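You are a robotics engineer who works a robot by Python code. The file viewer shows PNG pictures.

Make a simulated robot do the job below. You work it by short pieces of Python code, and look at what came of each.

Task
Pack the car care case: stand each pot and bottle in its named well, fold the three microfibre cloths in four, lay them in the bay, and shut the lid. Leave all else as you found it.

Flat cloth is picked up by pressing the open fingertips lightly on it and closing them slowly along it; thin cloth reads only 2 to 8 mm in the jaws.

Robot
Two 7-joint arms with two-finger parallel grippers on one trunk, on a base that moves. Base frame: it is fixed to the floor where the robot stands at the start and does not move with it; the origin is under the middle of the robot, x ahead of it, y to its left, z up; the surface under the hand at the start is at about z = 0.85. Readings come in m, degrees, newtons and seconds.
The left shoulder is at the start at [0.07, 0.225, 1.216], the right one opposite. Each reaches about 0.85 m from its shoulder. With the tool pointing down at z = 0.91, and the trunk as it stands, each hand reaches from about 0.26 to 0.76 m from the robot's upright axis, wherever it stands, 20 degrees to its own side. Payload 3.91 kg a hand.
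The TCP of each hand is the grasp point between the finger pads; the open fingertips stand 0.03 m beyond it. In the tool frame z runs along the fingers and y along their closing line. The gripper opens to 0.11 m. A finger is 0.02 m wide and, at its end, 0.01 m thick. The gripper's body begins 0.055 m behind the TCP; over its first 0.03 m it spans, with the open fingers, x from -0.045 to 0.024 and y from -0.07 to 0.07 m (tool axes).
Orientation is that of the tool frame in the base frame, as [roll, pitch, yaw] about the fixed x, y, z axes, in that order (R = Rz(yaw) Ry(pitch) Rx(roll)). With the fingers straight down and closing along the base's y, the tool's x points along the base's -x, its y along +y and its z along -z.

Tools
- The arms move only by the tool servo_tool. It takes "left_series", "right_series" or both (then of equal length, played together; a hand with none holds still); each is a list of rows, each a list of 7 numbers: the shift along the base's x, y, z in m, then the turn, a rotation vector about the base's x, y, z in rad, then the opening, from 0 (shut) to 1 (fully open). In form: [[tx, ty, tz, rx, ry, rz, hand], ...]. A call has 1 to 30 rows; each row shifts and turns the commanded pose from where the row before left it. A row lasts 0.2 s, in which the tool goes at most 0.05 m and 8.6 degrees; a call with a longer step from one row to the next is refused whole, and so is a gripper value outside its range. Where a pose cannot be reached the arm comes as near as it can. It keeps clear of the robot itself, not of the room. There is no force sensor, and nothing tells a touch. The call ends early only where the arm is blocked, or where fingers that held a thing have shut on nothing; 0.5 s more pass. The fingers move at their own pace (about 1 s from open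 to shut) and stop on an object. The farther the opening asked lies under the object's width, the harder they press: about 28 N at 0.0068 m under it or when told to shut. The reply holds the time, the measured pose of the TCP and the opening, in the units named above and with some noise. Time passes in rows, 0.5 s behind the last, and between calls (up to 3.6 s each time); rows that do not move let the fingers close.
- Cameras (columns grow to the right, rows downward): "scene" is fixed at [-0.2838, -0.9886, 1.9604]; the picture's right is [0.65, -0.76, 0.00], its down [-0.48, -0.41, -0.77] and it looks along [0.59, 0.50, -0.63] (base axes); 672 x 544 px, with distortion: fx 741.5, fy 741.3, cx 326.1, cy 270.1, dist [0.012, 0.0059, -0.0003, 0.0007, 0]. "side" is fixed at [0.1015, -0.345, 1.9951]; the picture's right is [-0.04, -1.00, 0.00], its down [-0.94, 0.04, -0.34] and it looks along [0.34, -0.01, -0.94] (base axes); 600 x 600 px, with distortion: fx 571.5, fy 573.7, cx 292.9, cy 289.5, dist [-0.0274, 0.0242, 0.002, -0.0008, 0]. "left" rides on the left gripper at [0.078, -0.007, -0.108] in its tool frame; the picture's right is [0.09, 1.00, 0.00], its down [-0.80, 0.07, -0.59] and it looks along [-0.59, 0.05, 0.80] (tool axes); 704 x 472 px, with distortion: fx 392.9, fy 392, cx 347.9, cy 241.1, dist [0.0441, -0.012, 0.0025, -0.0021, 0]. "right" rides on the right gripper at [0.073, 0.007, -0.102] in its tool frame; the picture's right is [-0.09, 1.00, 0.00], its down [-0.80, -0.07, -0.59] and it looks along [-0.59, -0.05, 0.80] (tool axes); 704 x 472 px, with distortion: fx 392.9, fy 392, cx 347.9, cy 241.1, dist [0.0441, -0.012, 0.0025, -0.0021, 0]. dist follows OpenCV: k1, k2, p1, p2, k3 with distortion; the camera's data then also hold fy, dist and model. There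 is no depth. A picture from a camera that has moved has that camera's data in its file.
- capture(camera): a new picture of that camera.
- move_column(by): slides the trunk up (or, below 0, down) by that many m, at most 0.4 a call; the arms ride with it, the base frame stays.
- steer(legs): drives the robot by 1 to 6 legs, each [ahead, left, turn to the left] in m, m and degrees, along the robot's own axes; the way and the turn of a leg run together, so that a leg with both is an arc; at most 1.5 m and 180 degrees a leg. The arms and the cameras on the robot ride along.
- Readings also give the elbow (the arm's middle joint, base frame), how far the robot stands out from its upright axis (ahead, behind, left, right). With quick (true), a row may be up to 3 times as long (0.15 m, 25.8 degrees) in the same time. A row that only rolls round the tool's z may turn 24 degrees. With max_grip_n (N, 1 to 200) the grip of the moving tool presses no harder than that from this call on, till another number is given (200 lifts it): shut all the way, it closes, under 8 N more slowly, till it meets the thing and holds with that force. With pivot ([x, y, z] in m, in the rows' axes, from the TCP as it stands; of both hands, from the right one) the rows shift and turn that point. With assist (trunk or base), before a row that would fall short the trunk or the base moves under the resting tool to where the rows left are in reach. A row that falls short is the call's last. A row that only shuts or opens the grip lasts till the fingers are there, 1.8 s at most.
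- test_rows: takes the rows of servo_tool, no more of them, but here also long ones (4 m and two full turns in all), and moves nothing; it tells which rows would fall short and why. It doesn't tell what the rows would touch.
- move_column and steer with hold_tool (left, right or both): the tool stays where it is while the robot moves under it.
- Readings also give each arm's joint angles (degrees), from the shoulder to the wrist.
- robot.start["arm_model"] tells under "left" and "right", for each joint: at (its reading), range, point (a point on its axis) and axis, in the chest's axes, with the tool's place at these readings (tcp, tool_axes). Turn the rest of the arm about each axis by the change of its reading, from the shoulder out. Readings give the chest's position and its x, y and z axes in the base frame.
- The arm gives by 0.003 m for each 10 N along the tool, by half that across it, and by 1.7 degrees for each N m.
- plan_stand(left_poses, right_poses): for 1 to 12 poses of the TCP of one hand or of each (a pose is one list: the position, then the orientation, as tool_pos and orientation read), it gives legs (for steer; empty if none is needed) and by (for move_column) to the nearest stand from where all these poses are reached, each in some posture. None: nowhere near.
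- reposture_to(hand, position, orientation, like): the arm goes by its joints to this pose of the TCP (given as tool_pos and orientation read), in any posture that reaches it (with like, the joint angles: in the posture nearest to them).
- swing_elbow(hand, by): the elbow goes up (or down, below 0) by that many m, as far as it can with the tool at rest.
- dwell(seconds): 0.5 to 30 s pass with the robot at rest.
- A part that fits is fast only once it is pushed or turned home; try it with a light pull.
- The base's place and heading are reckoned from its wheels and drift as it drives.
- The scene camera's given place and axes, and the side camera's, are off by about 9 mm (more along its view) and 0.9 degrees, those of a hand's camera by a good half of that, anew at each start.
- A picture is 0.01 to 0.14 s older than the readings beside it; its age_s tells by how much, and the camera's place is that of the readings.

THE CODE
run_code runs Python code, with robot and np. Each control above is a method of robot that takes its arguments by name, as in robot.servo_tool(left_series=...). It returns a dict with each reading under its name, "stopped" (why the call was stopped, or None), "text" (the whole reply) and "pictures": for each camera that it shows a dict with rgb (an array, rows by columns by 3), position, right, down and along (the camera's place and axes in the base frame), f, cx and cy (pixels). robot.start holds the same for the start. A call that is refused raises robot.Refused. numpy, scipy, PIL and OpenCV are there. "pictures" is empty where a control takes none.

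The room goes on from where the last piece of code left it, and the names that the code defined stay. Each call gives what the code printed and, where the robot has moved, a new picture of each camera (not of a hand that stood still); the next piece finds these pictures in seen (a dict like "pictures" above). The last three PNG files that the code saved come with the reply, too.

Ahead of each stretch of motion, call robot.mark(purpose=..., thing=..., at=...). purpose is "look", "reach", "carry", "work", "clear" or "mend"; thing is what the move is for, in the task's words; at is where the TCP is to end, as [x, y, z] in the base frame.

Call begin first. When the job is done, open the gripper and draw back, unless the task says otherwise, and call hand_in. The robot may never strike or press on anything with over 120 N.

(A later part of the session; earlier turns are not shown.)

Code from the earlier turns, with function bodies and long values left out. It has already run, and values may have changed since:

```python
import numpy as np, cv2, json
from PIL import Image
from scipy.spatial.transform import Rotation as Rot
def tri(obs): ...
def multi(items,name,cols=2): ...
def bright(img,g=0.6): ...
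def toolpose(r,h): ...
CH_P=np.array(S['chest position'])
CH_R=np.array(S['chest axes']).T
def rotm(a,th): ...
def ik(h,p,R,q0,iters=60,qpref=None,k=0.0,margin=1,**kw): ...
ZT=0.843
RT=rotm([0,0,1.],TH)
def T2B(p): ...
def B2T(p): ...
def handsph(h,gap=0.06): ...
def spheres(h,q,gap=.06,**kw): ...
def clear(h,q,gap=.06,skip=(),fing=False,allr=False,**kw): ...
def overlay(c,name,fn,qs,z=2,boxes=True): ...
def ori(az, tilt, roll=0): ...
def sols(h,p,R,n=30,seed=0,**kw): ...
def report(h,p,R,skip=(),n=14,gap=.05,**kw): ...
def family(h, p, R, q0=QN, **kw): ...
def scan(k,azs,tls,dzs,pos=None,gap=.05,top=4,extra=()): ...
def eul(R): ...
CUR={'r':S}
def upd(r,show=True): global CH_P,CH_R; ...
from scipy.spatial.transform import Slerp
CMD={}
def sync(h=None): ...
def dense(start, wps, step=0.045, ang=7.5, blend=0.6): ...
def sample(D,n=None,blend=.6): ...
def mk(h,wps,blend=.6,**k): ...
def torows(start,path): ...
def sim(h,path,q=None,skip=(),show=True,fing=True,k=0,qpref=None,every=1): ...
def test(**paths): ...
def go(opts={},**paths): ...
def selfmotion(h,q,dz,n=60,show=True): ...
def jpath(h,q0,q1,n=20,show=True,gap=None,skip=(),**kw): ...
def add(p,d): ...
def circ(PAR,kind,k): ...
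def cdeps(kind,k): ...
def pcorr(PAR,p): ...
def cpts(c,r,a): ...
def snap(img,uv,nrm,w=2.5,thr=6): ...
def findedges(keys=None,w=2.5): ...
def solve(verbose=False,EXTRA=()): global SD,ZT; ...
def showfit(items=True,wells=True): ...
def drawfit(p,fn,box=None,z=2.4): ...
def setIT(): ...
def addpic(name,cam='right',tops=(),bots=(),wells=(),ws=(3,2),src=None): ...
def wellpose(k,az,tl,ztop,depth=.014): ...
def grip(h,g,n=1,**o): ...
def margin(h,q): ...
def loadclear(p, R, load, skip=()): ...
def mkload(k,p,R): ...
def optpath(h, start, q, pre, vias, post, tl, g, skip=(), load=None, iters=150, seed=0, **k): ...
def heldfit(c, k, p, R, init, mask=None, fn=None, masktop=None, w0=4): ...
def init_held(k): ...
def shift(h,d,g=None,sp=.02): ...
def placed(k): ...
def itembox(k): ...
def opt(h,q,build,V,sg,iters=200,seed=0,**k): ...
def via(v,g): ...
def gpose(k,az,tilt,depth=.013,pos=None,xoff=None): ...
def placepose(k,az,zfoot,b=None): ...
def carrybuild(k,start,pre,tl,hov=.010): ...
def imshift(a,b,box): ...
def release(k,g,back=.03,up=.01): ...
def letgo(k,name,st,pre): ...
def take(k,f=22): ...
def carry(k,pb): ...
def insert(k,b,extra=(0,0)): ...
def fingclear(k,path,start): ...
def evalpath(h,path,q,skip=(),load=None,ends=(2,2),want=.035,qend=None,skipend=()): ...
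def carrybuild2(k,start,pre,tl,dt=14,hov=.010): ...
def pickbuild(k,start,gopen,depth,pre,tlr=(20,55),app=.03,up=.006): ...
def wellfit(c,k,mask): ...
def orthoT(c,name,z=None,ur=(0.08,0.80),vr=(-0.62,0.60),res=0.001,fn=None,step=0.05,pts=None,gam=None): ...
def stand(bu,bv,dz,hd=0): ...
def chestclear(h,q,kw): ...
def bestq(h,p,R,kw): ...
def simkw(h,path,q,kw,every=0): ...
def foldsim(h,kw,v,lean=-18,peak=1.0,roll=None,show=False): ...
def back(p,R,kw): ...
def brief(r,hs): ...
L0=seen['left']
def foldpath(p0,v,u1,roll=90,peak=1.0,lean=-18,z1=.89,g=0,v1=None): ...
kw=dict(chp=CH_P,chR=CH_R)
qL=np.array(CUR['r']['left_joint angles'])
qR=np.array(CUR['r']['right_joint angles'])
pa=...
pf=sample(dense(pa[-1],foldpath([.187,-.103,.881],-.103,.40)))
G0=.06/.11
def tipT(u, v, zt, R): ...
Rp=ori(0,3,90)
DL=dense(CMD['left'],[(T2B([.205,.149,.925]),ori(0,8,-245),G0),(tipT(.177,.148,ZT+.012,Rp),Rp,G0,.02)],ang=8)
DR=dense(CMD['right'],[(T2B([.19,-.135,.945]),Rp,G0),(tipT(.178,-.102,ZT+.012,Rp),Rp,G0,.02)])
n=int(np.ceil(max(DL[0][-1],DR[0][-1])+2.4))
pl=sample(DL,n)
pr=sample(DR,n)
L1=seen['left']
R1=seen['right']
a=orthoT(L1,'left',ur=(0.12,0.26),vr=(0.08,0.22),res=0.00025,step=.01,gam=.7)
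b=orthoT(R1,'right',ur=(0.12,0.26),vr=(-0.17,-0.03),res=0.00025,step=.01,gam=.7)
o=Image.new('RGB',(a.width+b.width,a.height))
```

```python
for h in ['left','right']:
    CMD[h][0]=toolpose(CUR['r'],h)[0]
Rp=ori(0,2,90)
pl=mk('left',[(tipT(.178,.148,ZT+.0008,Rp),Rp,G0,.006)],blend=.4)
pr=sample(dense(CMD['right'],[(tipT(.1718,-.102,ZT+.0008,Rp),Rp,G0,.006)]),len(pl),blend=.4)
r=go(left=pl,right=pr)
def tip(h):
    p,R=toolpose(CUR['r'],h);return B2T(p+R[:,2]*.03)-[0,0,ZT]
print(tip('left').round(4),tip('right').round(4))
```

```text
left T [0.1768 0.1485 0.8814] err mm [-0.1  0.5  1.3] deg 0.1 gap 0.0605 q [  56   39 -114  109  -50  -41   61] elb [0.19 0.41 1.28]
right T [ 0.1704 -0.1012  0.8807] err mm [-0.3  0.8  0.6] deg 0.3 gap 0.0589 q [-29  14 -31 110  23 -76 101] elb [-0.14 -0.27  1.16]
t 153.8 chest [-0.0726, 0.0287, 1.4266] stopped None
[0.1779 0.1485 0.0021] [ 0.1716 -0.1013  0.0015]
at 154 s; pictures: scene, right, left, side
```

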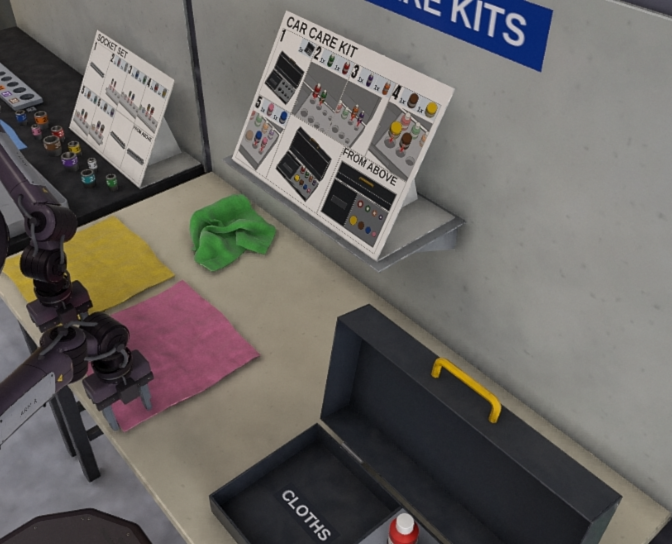

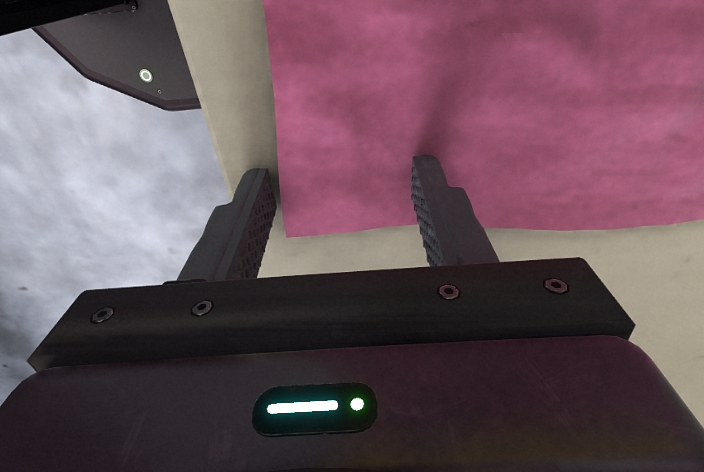

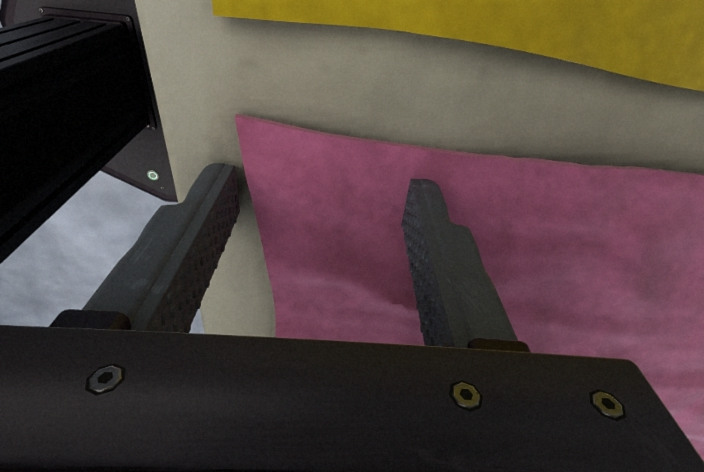

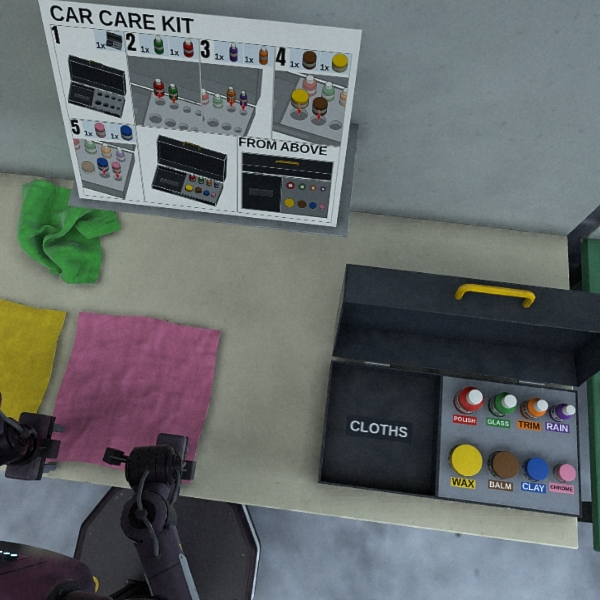

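```python
def closepath(h,g0,g1,step=.006,dirT=(1,0,0),f=1.,dz=0,R1=None):
    n=int(np.ceil((g0-g1)/step-1e-6));p,R,_=CMD[h];out=[]
    for i in range(1,n+1):
        g=g0+(g1-g0)*i/n;Ri=R if R1 is None else Slerp([0,1],Rot.from_matrix([R,R1]))(i/n).as_matrix()
        tp=p+R[:,2]*.03+T2B(dirT)*f*(g0-g)/2+[0,0,dz*min(1,2*i/n)]
        out.append([tp-Ri[:,2]*.03,Ri,g/.11])
    return out
robot.mark(purpose='work',thing='pink microfibre cloth',at=T2B([.40,-.102,.89]).round(3).tolist())
r=go(left=closepath('left',.06,.036,dz=-.0003),right=closepath('right',.06,.036,dz=-.0008))
print(tip('left').round(4),tip('right').round(4))
```

```text
left T [0.1891 0.1473 0.8816] err mm [ 0.1 -0.7  1.8] deg 0.3 gap 0.0335 q [  56   38 -113  107  -50  -39   61] elb [0.19 0.41 1.28]
right T [ 0.1826 -0.1011  0.8807] err mm [-0.2  0.9  1.4] deg 0.2 gap 0.0338 q [-28  12 -30 109  22 -77 100] elb [-0.13 -0.26  1.16]
t 155.3 chest [-0.073, 0.0288, 1.4264] stopped None
[0.1902 0.1472 0.0023] [ 0.1838 -0.1012  0.0015]
at 155 s; pictures: scene, right, left, side
```

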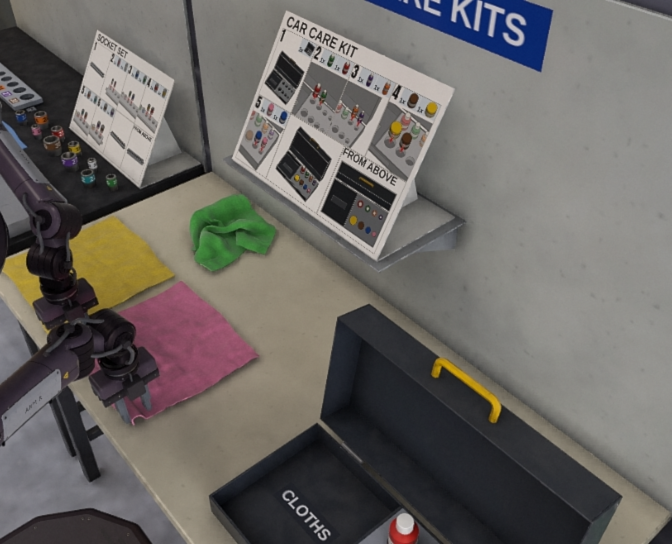

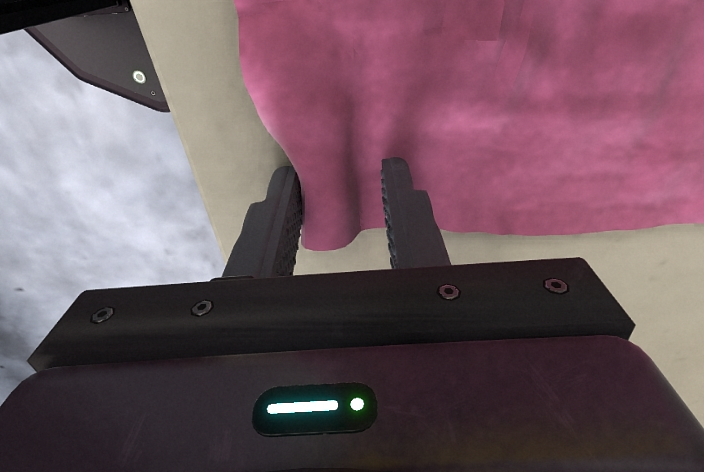

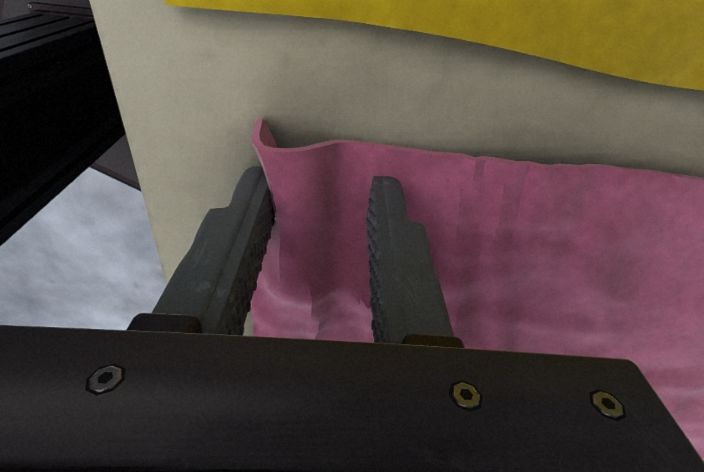

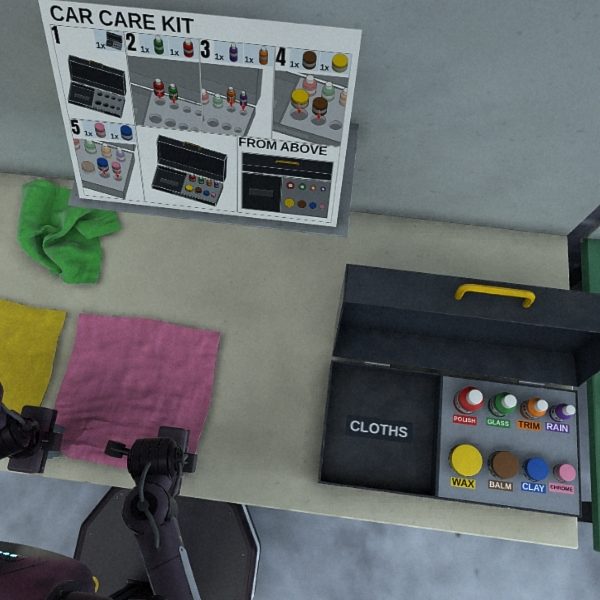

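```python
P={}
for h in ['left','right']:
    pa=closepath(h,.036,.018,dz=.0005)
    p,R,_=pa[-1]
    pa+=[[p+T2B([.004,0,0]),R,0.],[p+T2B([.006,0,0]),R,0.],[p+T2B([.006,0,0]),R,0.],[p+T2B([.007,0,.004]),R,0.],[p+T2B([.008,0,.015]),R,0.],[p+T2B([.010,0,.03]),R,0.]]
    P[h]=pa
r=go(**P)
print(tip('left').round(4),tip('right').round(4))
```

```text
left T [0.2087 0.1485 0.9103] err mm [0.7 0.5 0. ] deg 0.6 gap 0.0047 q [  59   40 -110  110  -56  -37   64] elb [0.2  0.42 1.3 ]
right T [ 0.2018 -0.1011  0.9099] err mm [-0.   0.9  0.1] deg 0.2 gap 0.0037 q [-24  14 -31 113  24 -83 100] elb [-0.11 -0.27  1.15]
t 157.5 chest [-0.0718, 0.0284, 1.4264] stopped None
[0.2097 0.1482 0.031 ] [ 0.2027 -0.1012  0.0306]
at 157 s; pictures: scene, right, left, side
```

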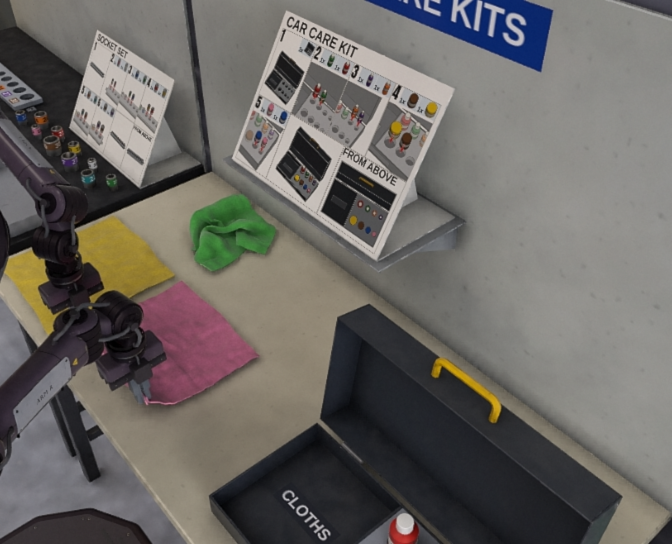

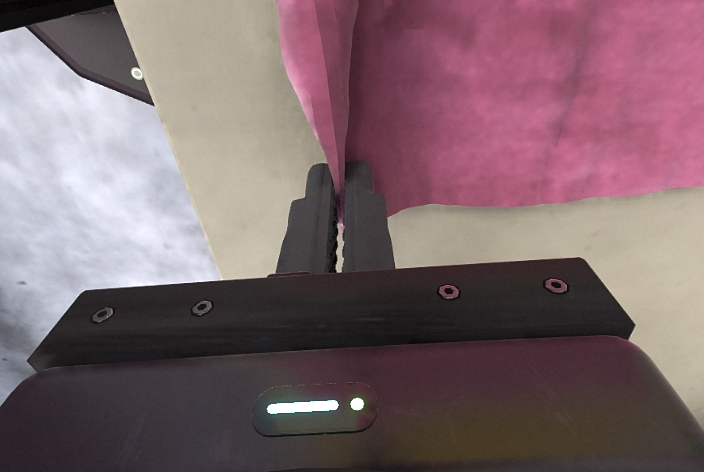

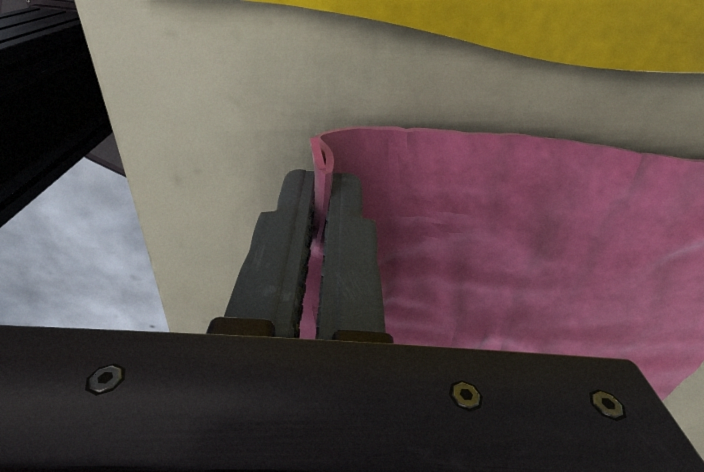

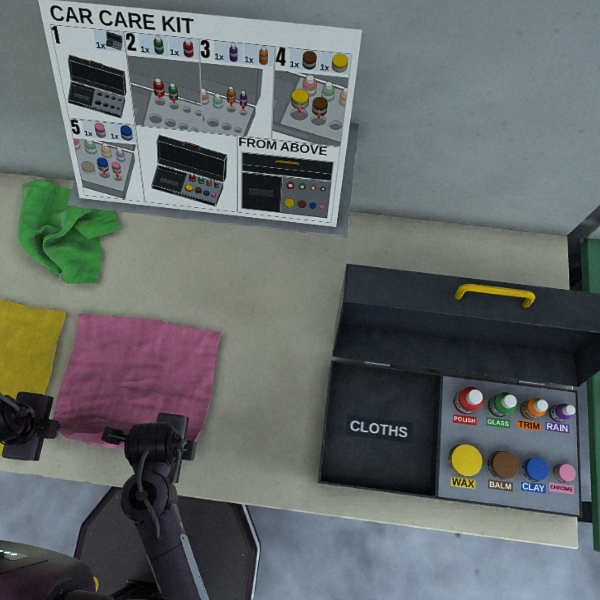

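```python
def arcw(h,pts,v0,v1,roll=90,az=0,g=0,sp=.022):
    u0=pts[0][0];u1=pts[-1][0];w=[]
    for u,z,t in pts:
        R=ori(az,t,roll);w.append((tipT(u,v0+(v1-v0)*(u-u0)/(u1-u0),ZT+z,R),R,g,sp))
    return w
A=[(.238,.062,0),(.278,.085,-4),(.32,.088,-9),(.36,.066,-14),(.385,.042,-17),(.396,.024,-18)]
DL=dense(CMD['left'],arcw('left',A,.148,.141));DR=dense(CMD['right'],arcw('right',[(u-.006,z,t) for u,z,t in A],-.102,-.110))
n=int(np.ceil(max(DL[0][-1],DR[0][-1])+2.4));pl=sample(DL,n);pr=sample(DR,n);print(n)
test(left=pl,right=pr)
print(sim('left',pl,every=3),sim('right',pr,every=3))
```

```text
14
test: every row is in reach
0 [0.21  0.148 0.912] [  59   39 -109  110  -58  -36   64] elb [0.2  0.42 1.3 ] (0.032, 'table', 'finger') 
3 [0.251 0.147 0.948] [  65   38 -104  108  -67  -27   66] elb [0.21 0.41 1.32] (0.068, 'table', 'finger') 
6 [0.31  0.145 0.966] [  69   33 -101   94  -73  -13   61] elb [0.24 0.39 1.33] (0.084, 'table', 'finger') 
9 [0.366 0.143 0.943] [  69   22 -102   69  -75   -1   48] elb [0.26 0.34 1.32] (0.061, 'table', 'finger') 
12 [0.404 0.141 0.904] [  66    6 -107   38  -75   10   34] elb [0.27 0.26 1.3 ] (0.021, 'table', 'finger') 
13 [0.405 0.141 0.902] [  66    5 -108   36  -74   11   33] elb [0.26 0.25 1.3 ] (0.019, 'table', 'finger') 
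0 [ 0.204 -0.102  0.912] [-24  13 -30 113  23 -83  99] elb [-0.12 -0.26  1.15] (0.032, 'table', 'finger') 
3 [ 0.245 -0.103  0.948] [-16  10 -27 112  22 -95  97] elb [-0.08 -0.25  1.14] (0.068, 'table', 'finger') 
6 [ 0.303 -0.105  0.966] [  -4    4  -22  102   19 -105   94] elb [-0.01 -0.22  1.13] (0.084, 'table', 'finger') 
9 [ 0.36  -0.108  0.943] [   9   -2  -17   83   17 -106   90] elb [ 0.06 -0.19  1.13] (0.061, 'table', 'finger') 
12 [ 0.398 -0.11   0.904] [  20   -6  -12   62   15 -100   88] elb [ 0.11 -0.17  1.15] (0.021, 'table', 'finger') 
13 [ 0.399 -0.11   0.902] [  20   -6  -12   61   15 -100   88] elb [ 0.11 -0.17  1.15] (0.019, 'table', 'finger') 
((0.019, 'table', 'finger'), array([  66.1547,    5.1358, -107.6882,   35.5605,  -74.4839,   11.1467,   33.0611])) ((0.019, 'table', 'finger'), array([ 20.2012,  -6.1947, -11.7097,  60.7094,  15.0604, -99.6064,  87.9402]))
at 157 s; pictures: scene, side
```

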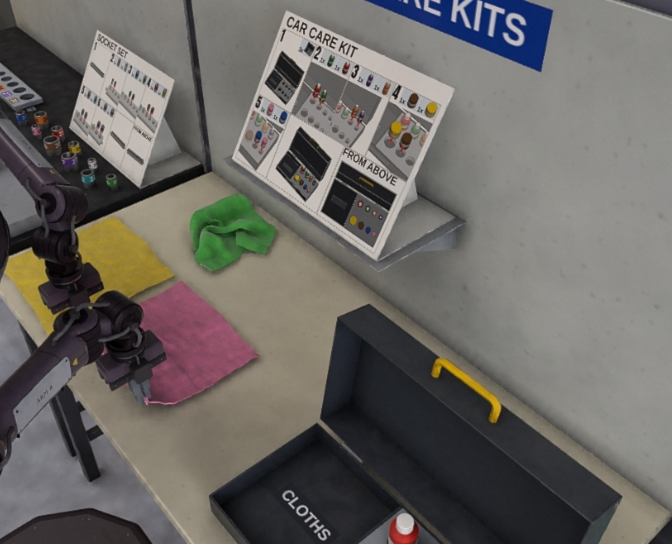

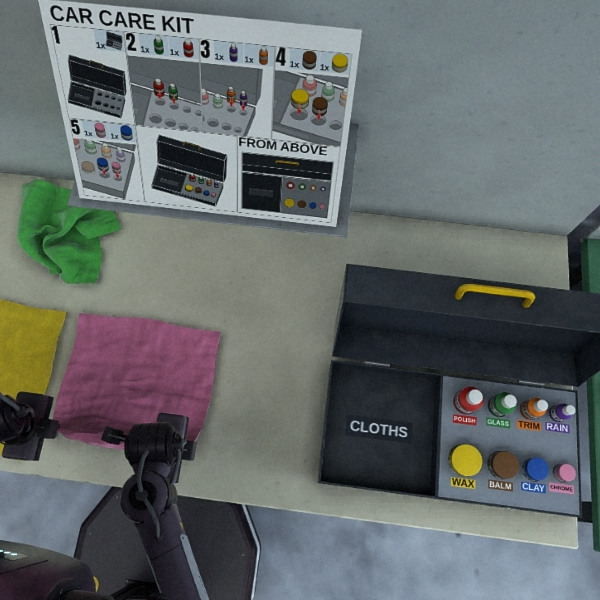

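```python
r=go(left=pl,right=pr)
print(tip('left').round(4),tip('right').round(4))
```

```text
left T [0.4062 0.141  0.902 ] err mm [ 0.9 -0.   0.2] deg 0.3 gap 0.0047 q [  68    7 -112   42  -72   14   38] elb [0.27 0.26 1.31]
right T [ 0.3999 -0.1095  0.9016] err mm [ 0.6  0.5 -0.2] deg 0.3 gap 0.0037 q [  19   -6  -13   63   16 -100   88] elb [ 0.11 -0.17  1.15]
t 161.5 chest [-0.0687, 0.0278, 1.4258] stopped None
[0.397  0.1409 0.0242] [ 0.3907 -0.1095  0.0237]
at 162 s; pictures: scene, right, left, side
```

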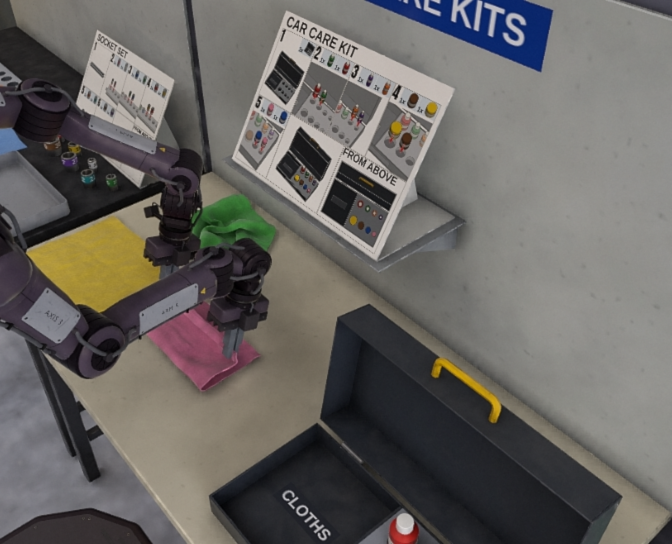

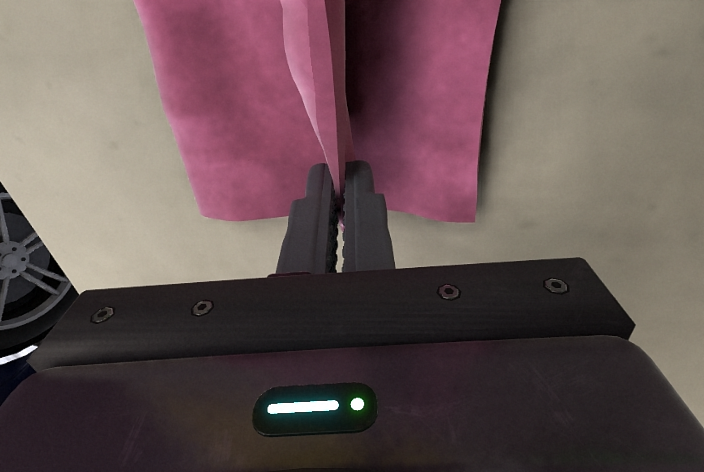

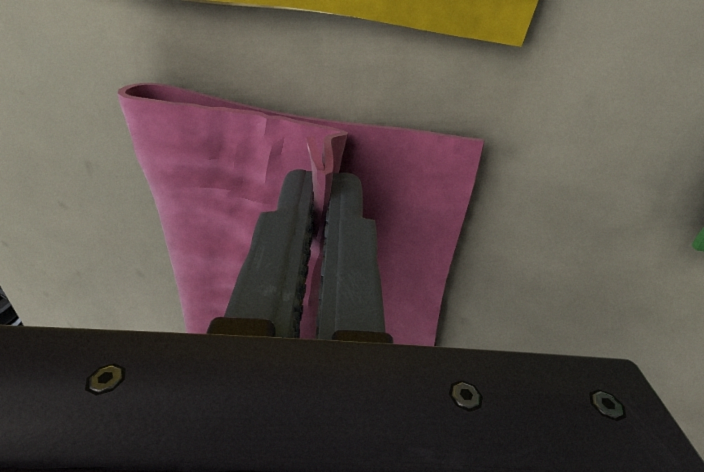

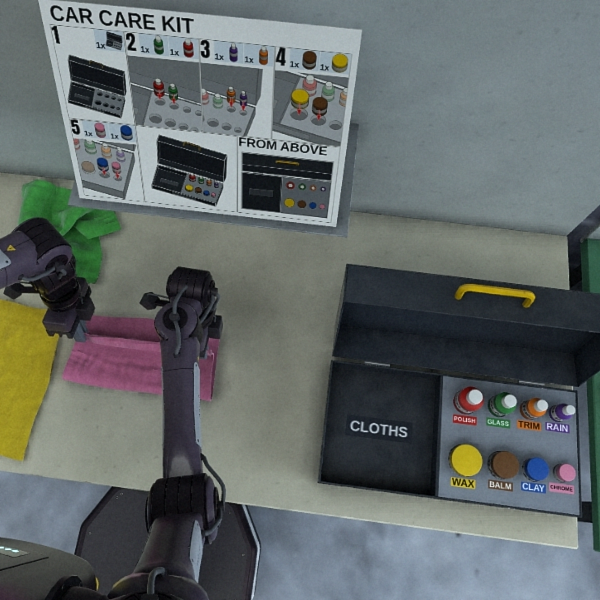

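```python
L2=seen['left'];R2=seen['right']
a=orthoT(L2,'left',ur=(0.27,0.49),vr=(0.06,0.22),res=0.0003,step=.01,gam=.7,z=ZT+.006);b=orthoT(R2,'right',ur=(0.27,0.49),vr=(-0.17,-0.01),res=0.0003,step=.01,gam=.7,z=ZT+.006)
o=Image.new('RGB',(a.width+b.width,a.height));o.paste(a,(0,0));o.paste(b,(a.width,0));o.save('b.png')
multi([(bright(L2['rgb']),(100,60,500,260),3,20),(bright(seen['scene']['rgb']),(170,290,290,410),5,20)],'a.png',cols=1)
```

```text
at 162 s; pictures: b.png, a.png
```

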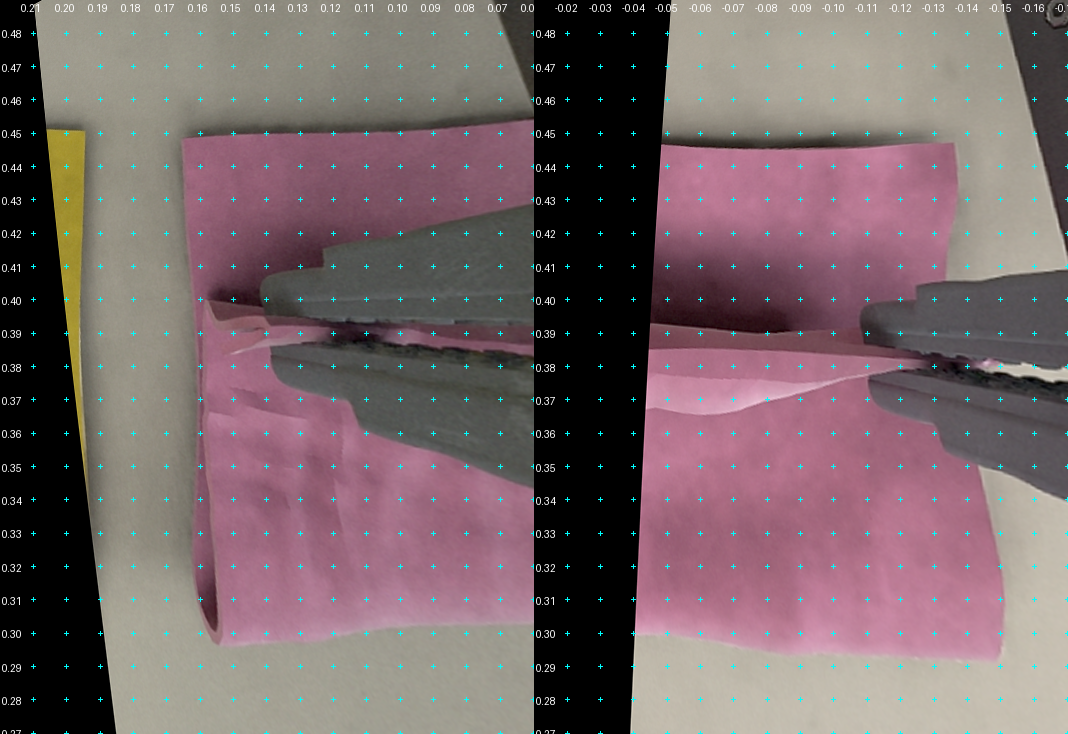

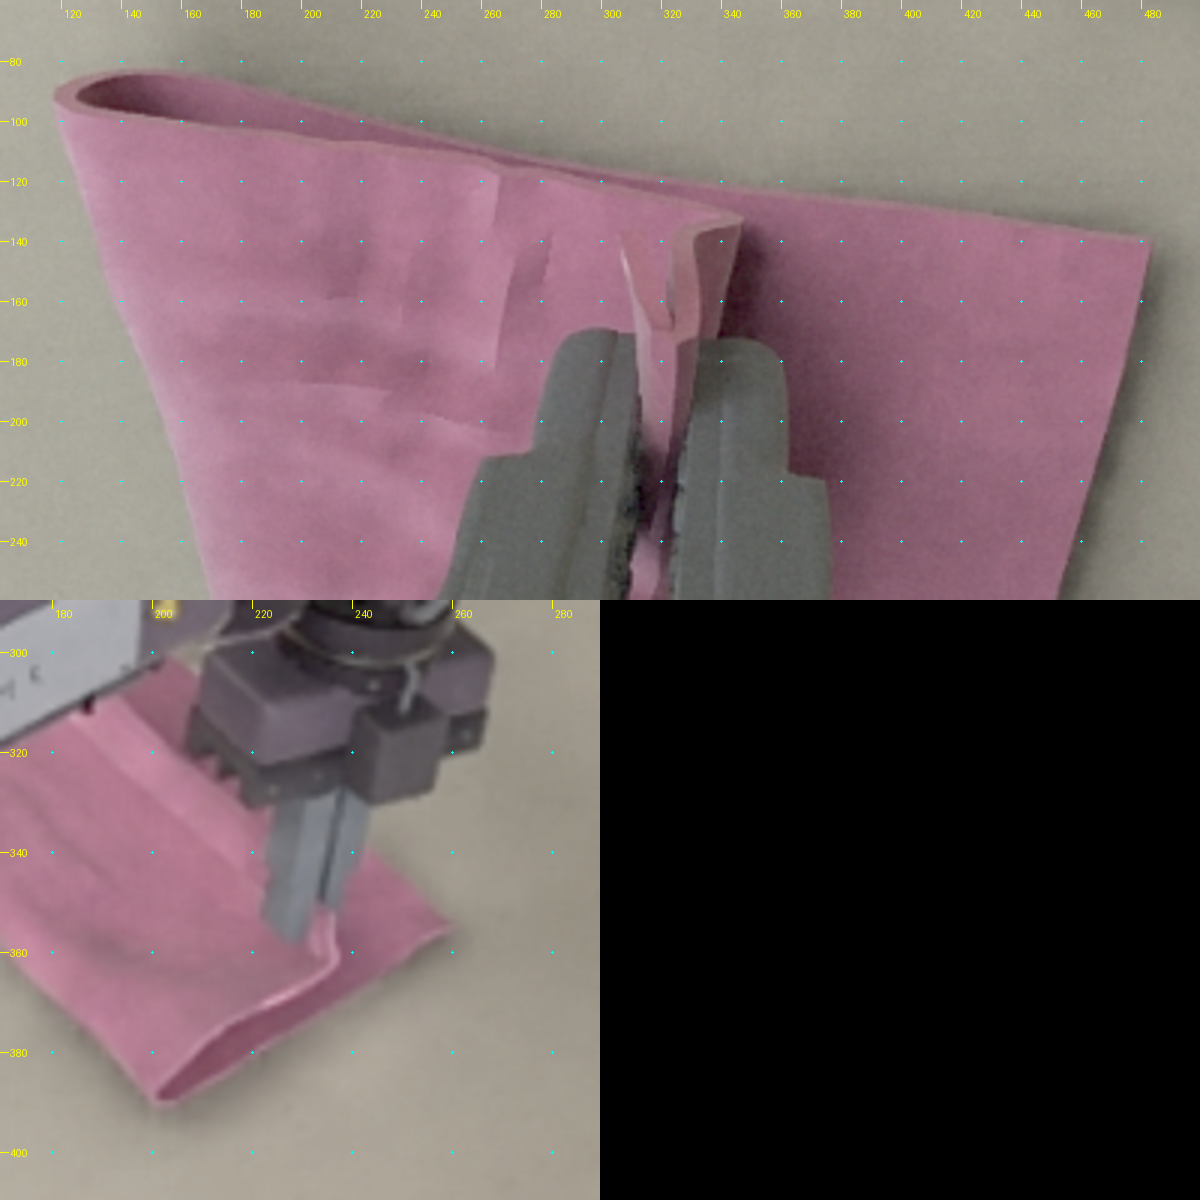

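```python
def tw(u,v,z,az,t,roll,g,*a):
    R=ori(az,t,roll);return (tipT(u,v,ZT+z,R),R,g)+tuple(a)
P={}
for h,du,v in [('left',0,.141),('right',-.004,-.110)]:
    P[h]=[list(tw(.400+du,v,.021,0,-18,90,0.)),list(tw(.401+du,v,.020,0,-17,90,.2)),list(tw(.407+du,v,.020,0,-15,90,.36)),list(tw(.415+du,v,.020,0,-12,90,.45)),list(tw(.423+du,v,.020,0,-10,90,.45))]
test(**P)
robot.mark(purpose='clear',thing='pink microfibre cloth',at=P['right'][-1][0].round(3).tolist())
r=go(**P)
```

```text
test: every row is in reach
left T [0.4293 0.1418 0.8989] err mm [1.1 0.8 0.1] deg 0.5 gap 0.0496 q [  69   11 -110   48  -66    7   40] elb [0.27 0.28 1.31]
right T [ 0.4246 -0.1097  0.8988] err mm [ 0.4  0.3 -0. ] deg 0.4 gap 0.0496 q [ 19  -6 -13  63  17 -93  87] elb [ 0.11 -0.17  1.15]
t 163.1 chest [-0.0685, 0.0277, 1.4258] stopped None
at 163 s; pictures: scene, right, left, side
```

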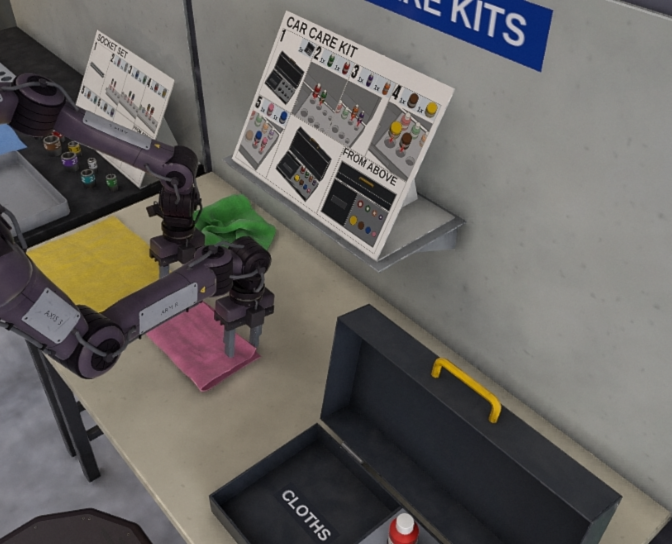

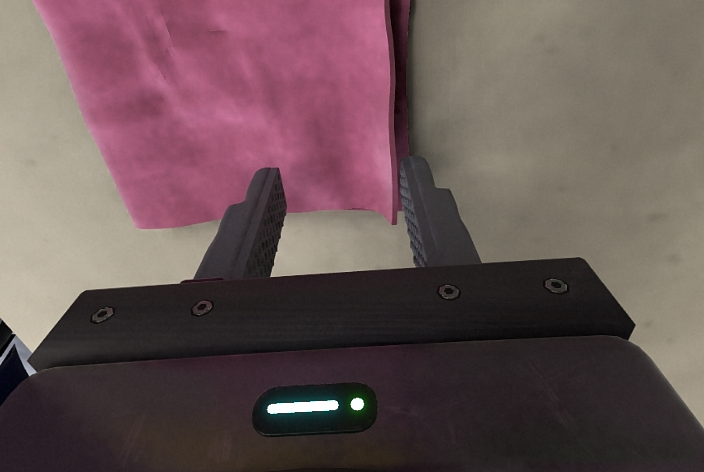

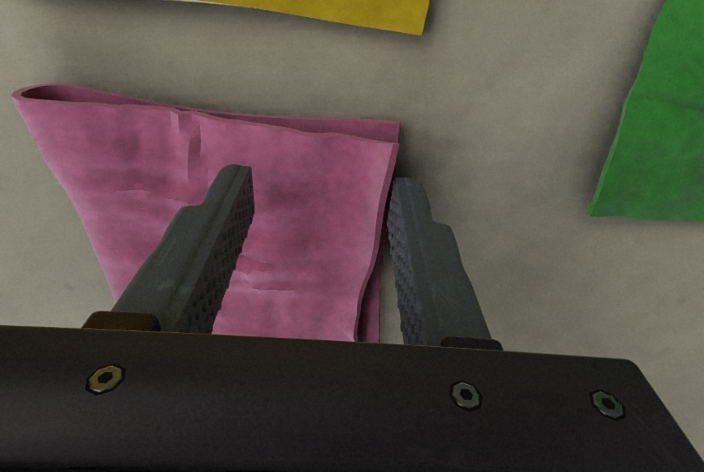

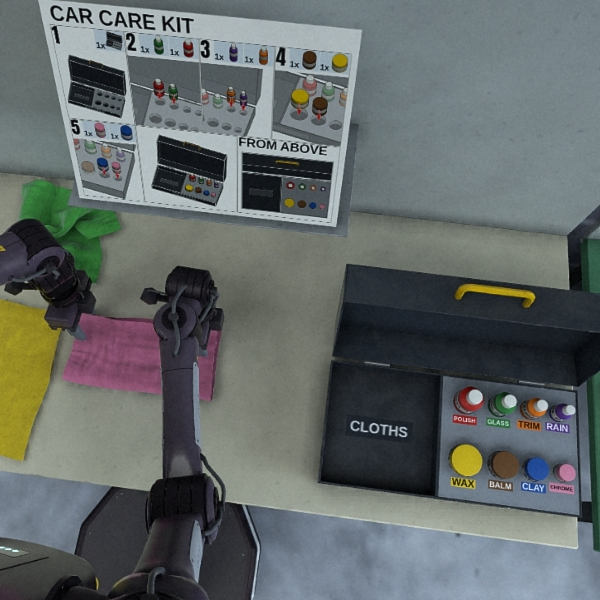

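```python
def ori2(az,tilt,yaw):
    # tool with heading 'yaw' (roll as in ori(0,0,yaw)), fingers leaning by tilt toward az
    ax=RT@np.array([np.sin(np.radians(az)),-np.cos(np.radians(az)),0])
    return rotm(ax,np.radians(tilt))@ori(0,0,yaw)
print(np.abs(ori2(0,18,90)-ori(0,18,90)).max(), B2T(ori2(90,18,180)[:,2]), B2T(ori2(90,18,180)[:,0]))
def tw2(u,v,z,az,t,yaw,g,*a):
    R=ori2(az,t,yaw);return (tipT(u,v,ZT+z,R),R,g)+tuple(a)
def handgap(qL,qR,gl=.06,gr=.06,**kw):
    A=spheres('left',qL,gl,**kw);B=spheres('right',qR,gr,**kw)
    return float((np.linalg.norm(A[:,None,:3]-B[None,:,:3],axis=2)-A[:,None,3]-B[None,:,3]).min())
def sim2(pl,pr,qL=None,qR=None,every=3,kw=None):
    kw=dict(chp=CH_P,chR=CH_R) if kw is None else kw
    qL=np.array(CUR['r']['left_joint angles'] if qL is None else qL,float);qR=np.array(CUR['r']['right_joint angles'] if qR is None else qR,float)
    n=max(len(pl or []),len(pr or []));W=dict(hh=9,mL=99,mR=99,cL=9,cR=9,e=0);oL=oR=(9,)
    for i in range(n):
        e1=e2=0
        if pl: qL,e1=ik('left',pl[i][0],pl[i][1],qL,iters=12,**kw)
        if pr: qR,e2=ik('right',pr[i][0],pr[i][1],qR,iters=12,**kw)
        W['hh']=min(W['hh'],handgap(qL,qR,**kw));W['mL']=min(W['mL'],margin('left',qL).min());W['mR']=min(W['mR'],margin('right',qR).min())
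        W['cL']=min(W['cL'],chestclear('left',qL,kw));W['cR']=min(W['cR'],chestclear('right',qR,kw));W['e']=max(W['e'],e1,e2)
        oL=min(oL,clear('left',qL,**kw));oR=min(oR,clear('right',qR,**kw))
        if every and (i%every==0 or i==n-1): print(i,qL.round().astype(int) if pl else '',qR.round().astype(int) if pr else '','hh %.3f'%handgap(qL,qR,**kw),'e %.3f %.3f'%(e1,e2))
    print({k:round(float(v),3) for k,v in W.items()},oL,oR);return qL,qR
def both(wl,wr,**k):
    DL=dense(CMD['left'],wl,**k);DR=dense(CMD['right'],wr,**k);n=int(np.ceil(max(DL[0][-1],DR[0][-1])+2.4));return sample(DL,n),sample(DR,n)
pl,pr=both([tw2(.437,.141,.024,0,-6,90,.55,.015),tw2(.43,.17,.075,0,0,90,.55),tw2(.33,.30,.12,0,3,90,.55),tw2(.25,.35,.12,0,3,90,.55),tw2(.25,.35,.12,0,3,90,.55,.04,4)],
           [tw2(.433,-.11,.024,0,-6,90,.55,.015),tw2(.425,-.09,.07,0,0,105,.55),tw2(.385,.08,.07,0,0,165,.55),tw2(.372,.138,.03,90,-2,180,.55,.025)])
print(len(pl));qL,qR=sim2(pl,pr);test(left=pl,right=pr)
pf=sample(dense(pr[-1],[tw2(.372,.108,.001,0,0,180,0),tw2(.372,.07,.062,0,0,180,0),tw2(.372,.015,.09,90,6,180,0),tw2(.372,-.08,.025,90,18,180,0),tw2(.372,-.12,.025,90,10,180,.5)]))
sim2(None,pf,qL,qR)
```

```text
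1.1102230246251565e-16 [ 0.      0.309  -0.9511] [1. 0. 0.]
17
0 [  69   10 -110   47  -66    6   40] [ 19  -6 -12  63  17 -92  87] hh 0.088 e 0.000 0.000
3 [  75   27 -107   74  -63   -6   47] [ 15  -5 -19  76  25 -93  96] hh 0.106 e 0.000 0.000
6 [  78   51 -109   99  -62  -13   47] [ 15  -7 -29  76  39 -93 115] hh 0.157 e 0.000 0.000
9 [  79   73 -112  116  -59  -18   39] [ 18 -12 -36  69  51 -91 132] hh 0.189 e 0.000 0.000
12 [  79   80 -114  120  -57  -20   34] [ 20 -22 -37  58  59 -85 150] hh 0.149 e 0.000 0.000
15 [  79   80 -114  120  -57  -20   34] [ 16 -22 -42  59  53 -82 171] hh 0.130 e 0.000 0.036
16 [  79   80 -114  120  -57  -20   34] [ 16 -22 -42  59  53 -82 171] hh 0.129 e 0.000 0.040
{'hh': 0.088, 'mL': 18.4, 'mR': 1.0, 'cL': 0.194, 'cR': 0.021, 'e': 0.04} (0.038, 'shelf', 'j5') (0.063, 'shelf', 'j6')
test: right hand would fall short: row 10, 11, 12, 13, 14, 15, 16, 17 (row 10: the arm would meet the robot's body; short by 0.011 m and 4.0 degrees; the last pose is in reach with the trunk moved by -0.4 m; with assist the robot looks for a place from which the rows are in reach)
0  [ 16 -22 -41  59  53 -81 171] hh 0.133 e 0.000 0.038
3  [ 16 -17 -38  66  53 -86 168] hh 0.172 e 0.000 0.000
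6  [  5 -14 -17  84  48 -89 150] hh 0.289 e 0.000 0.000
9  [  3 -14  -2  84  41 -86 142] hh 0.325 e 0.000 0.000
10  [  3 -13  -3  84  41 -86 142] hh 0.327 e 0.000 0.000
{'hh': 0.133, 'mL': 24.398, 'mR': 1.0, 'cL': 0.194, 'cR': 0.003, 'e': 0.038} (0.2, 'table', 'body') (0.093, 'shelf', 'cam')
at 163 s; pictures: scene, side
```

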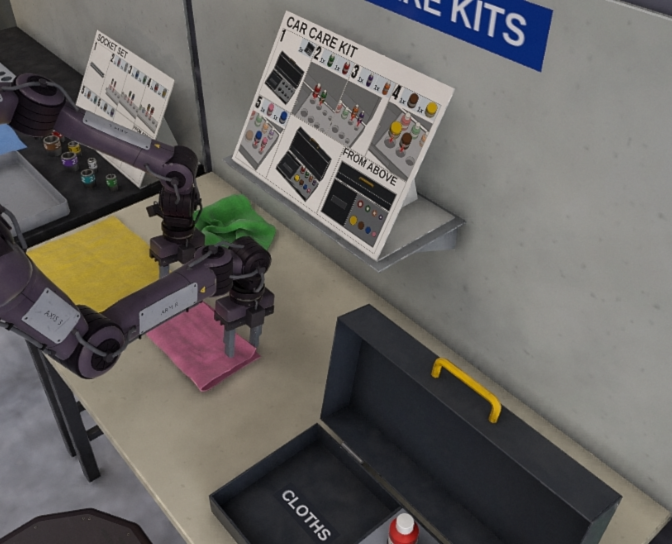

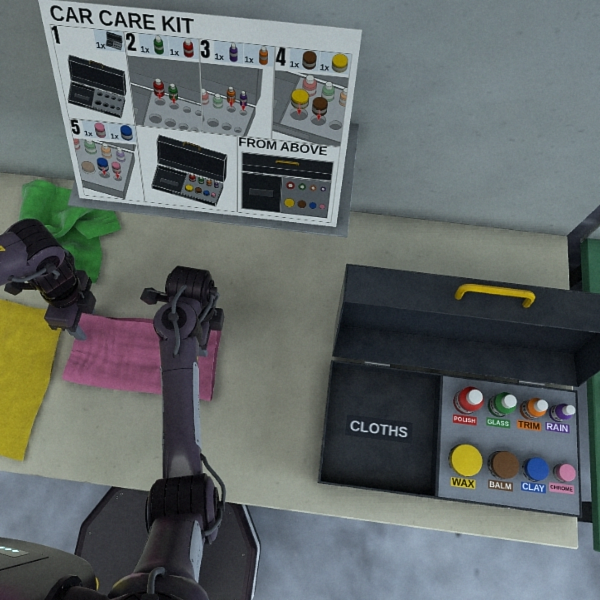

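```python
for yl in [0,180]:
    pl,pr=both([tw2(.437,.141,.024,0,-6,90,.55,.015),tw2(.43,.141,.06,0,0,90+(yl-90)*.15,.55),tw2(.385,.14,.055,0,0,90+(yl-90)*.8,.55),tw2(.372,.138,.025,90,-2,yl,.55,.025)],
           [tw2(.433,-.11,.024,0,-6,90,.55,.015),tw2(.425,-.13,.07,0,0,80,.55),tw2(.33,-.29,.11,0,0,30,.55),tw2(.30,-.32,.12,0,0,0,.55)])
    print(yl,len(pl));qL,qR=sim2(pl,pr,every=4);test(left=pl,right=pr)
    pf=sample(dense(pl[-1],[tw2(.372,.108,.001,0,0,yl,0),tw2(.372,.07,.062,0,0,yl,0),tw2(.372,.015,.09,90,6,yl,0),tw2(.372,-.08,.025,90,18,yl,0),tw2(.372,-.12,.025,90,10,yl,.5)]))
    sim2(pf,None,qL,qR)
    test(left=pl[1::2]+pf,right=pr[1::2]+[pr[-1]]*len(pf))
```

```text
0 16
0 [  69   11 -110   47  -66    6   40] [ 19  -6 -12  63  17 -92  87] hh 0.088 e 0.000 0.000
4 [  70   23 -103   70  -65  -10   67] [  7   0  -9  89   8 -96  71] hh 0.125 e 0.000 0.000
8 [ 66  26 -97  75 -67 -16  96] [  -3   -2   10  103   -8 -100   40] hh 0.244 e 0.000 0.000
12 [ 60  28 -92  78 -68 -22 123] [  -5   -8   25  110  -22 -103    8] hh 0.310 e 0.000 0.000
15 [ 56  29 -90  77 -65 -23 133] [  -4  -10   30  112  -27 -104   -5] hh 0.325 e 0.000 0.000
{'hh': 0.088, 'mL': 15.19, 'mR': 10.904, 'cL': 0.209, 'cR': 0.025, 'e': 0.0} (0.038, 'shelf', 'j5') (0.064, 'shelf', 'j6')
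test: right hand would fall short: row 11, 12, 13, 14, 15 (row 11: the arm would meet the robot's body; short by 0.005 m and 2.0 degrees; another posture of the arm reaches the last pose; with assist the robot looks for a place from which the rows are in reach)
0 [ 56  28 -90  76 -65 -23 133]  hh 0.321 e 0.000 0.000
3 [ 59  17 -88  74 -74 -26 143]  hh 0.244 e 0.000 0.000
6 [ 62 -14 -94  40 -81 -27 146]  hh 0.120 e 0.000 0.000
9 [ 34 -22 -46  37 -28 -82  76]  hh 0.053 e 0.012 0.000
10 [ 34 -22 -45  37 -30 -82  78]  hh 0.053 e 0.014 0.000
{'hh': 0.051, 'mL': 1.0, 'mR': 10.904, 'cL': 0.086, 'cR': 0.025, 'e': 0.014} (0.089, 'shelf', 'j5') (0.092, 'lidL', 'body')
test: left hand would fall short: row 16, 17, 18, 19 (row 16: the arm would meet the robot's body; short by 0.027 m and 2.0 degrees; no clear posture reaches the last pose from here; it does with the base -0.071 m ahead and -0.071 to the left and the trunk moved by -0.3; with assist the robot looks for a place from which the rows are in reach)
right hand would fall short: row 6, 7, 8, 9, 10, 11, 12, 13, 14, 15, 16, 17, 18, 19 (row 6: the arm would meet the robot's body; short by 0.018 m and 8.0 degrees; another posture of the arm reaches the last pose; with assist the robot looks for a place from which the rows are in reach)
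180 16
0 [  69   11 -110   47  -65    6   40] [ 19  -6 -12  63  17 -92  87] hh 0.088 e 0.000 0.000
4 [  76   21 -112   71  -60   -4   32] [  7   0  -9  89   8 -96  71] hh 0.141 e 0.000 0.000
8 [  79   22 -119   78  -56   -4    9] [  -3   -2   10  103   -8 -100   40] hh 0.252 e 0.000 0.000
12 [  82   21 -126   83  -50   -3  -14] [  -5   -8   25  110  -22 -103    8] hh 0.303 e 0.000 0.000
15 [  81   20 -130   82  -45   -3  -26] [  -4  -10   30  112  -27 -104   -5] hh 0.324 e 0.000 0.000
{'hh': 0.088, 'mL': 17.36, 'mR': 10.904, 'cL': 0.218, 'cR': 0.025, 'e': 0.0} (0.038, 'shelf', 'j5') (0.064, 'shelf', 'j6')
test: right hand would fall short: row 11, 12, 13, 14, 15 (row 11: the arm would meet the robot's body; short by 0.005 m and 2.0 degrees; another posture of the arm reaches the last pose; with assist the robot looks for a place from which the rows are in reach)
0 [  80   19 -130   81  -45   -3  -26]  hh 0.320 e 0.000 0.000
3 [  82    9 -125   79  -54   -2  -18]  hh 0.243 e 0.000 0.000
6 [  76  -20 -127   49  -68    7  -16]  hh 0.115 e 0.000 0.000
9 [  34  -22  -46   37  -28  -82 -104]  hh 0.053 e 0.012 0.000
10 [  34  -22  -45   37  -30  -82 -103]  hh 0.053 e 0.014 0.000
{'hh': 0.051, 'mL': 1.0, 'mR': 10.904, 'cL': 0.086, 'cR': 0.025, 'e': 0.014} (0.092, 'shelf', 'cam') (0.092, 'lidL', 'body')
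test: left hand would fall short: row 16, 17, 18, 19 (row 16: the arm would meet the robot's body; short by 0.034 m and 3.0 degrees; no clear posture reaches the last pose from here; it does with the base -0.071 m ahead and -0.071 to the left and the trunk moved by -0.3; with assist the robot looks for a place from which the rows are in reach)
right hand would fall short: row 6, 7, 8, 9, 10, 11, 12, 13, 14, 15, 16, 17, 18, 19 (row 6: the arm would meet the robot's body; short by 0.018 m and 8.0 degrees; another posture of the arm reaches the last pose; with assist the robot looks for a place from which the rows are in reach)
at 163 s; pictures: scene, side
```

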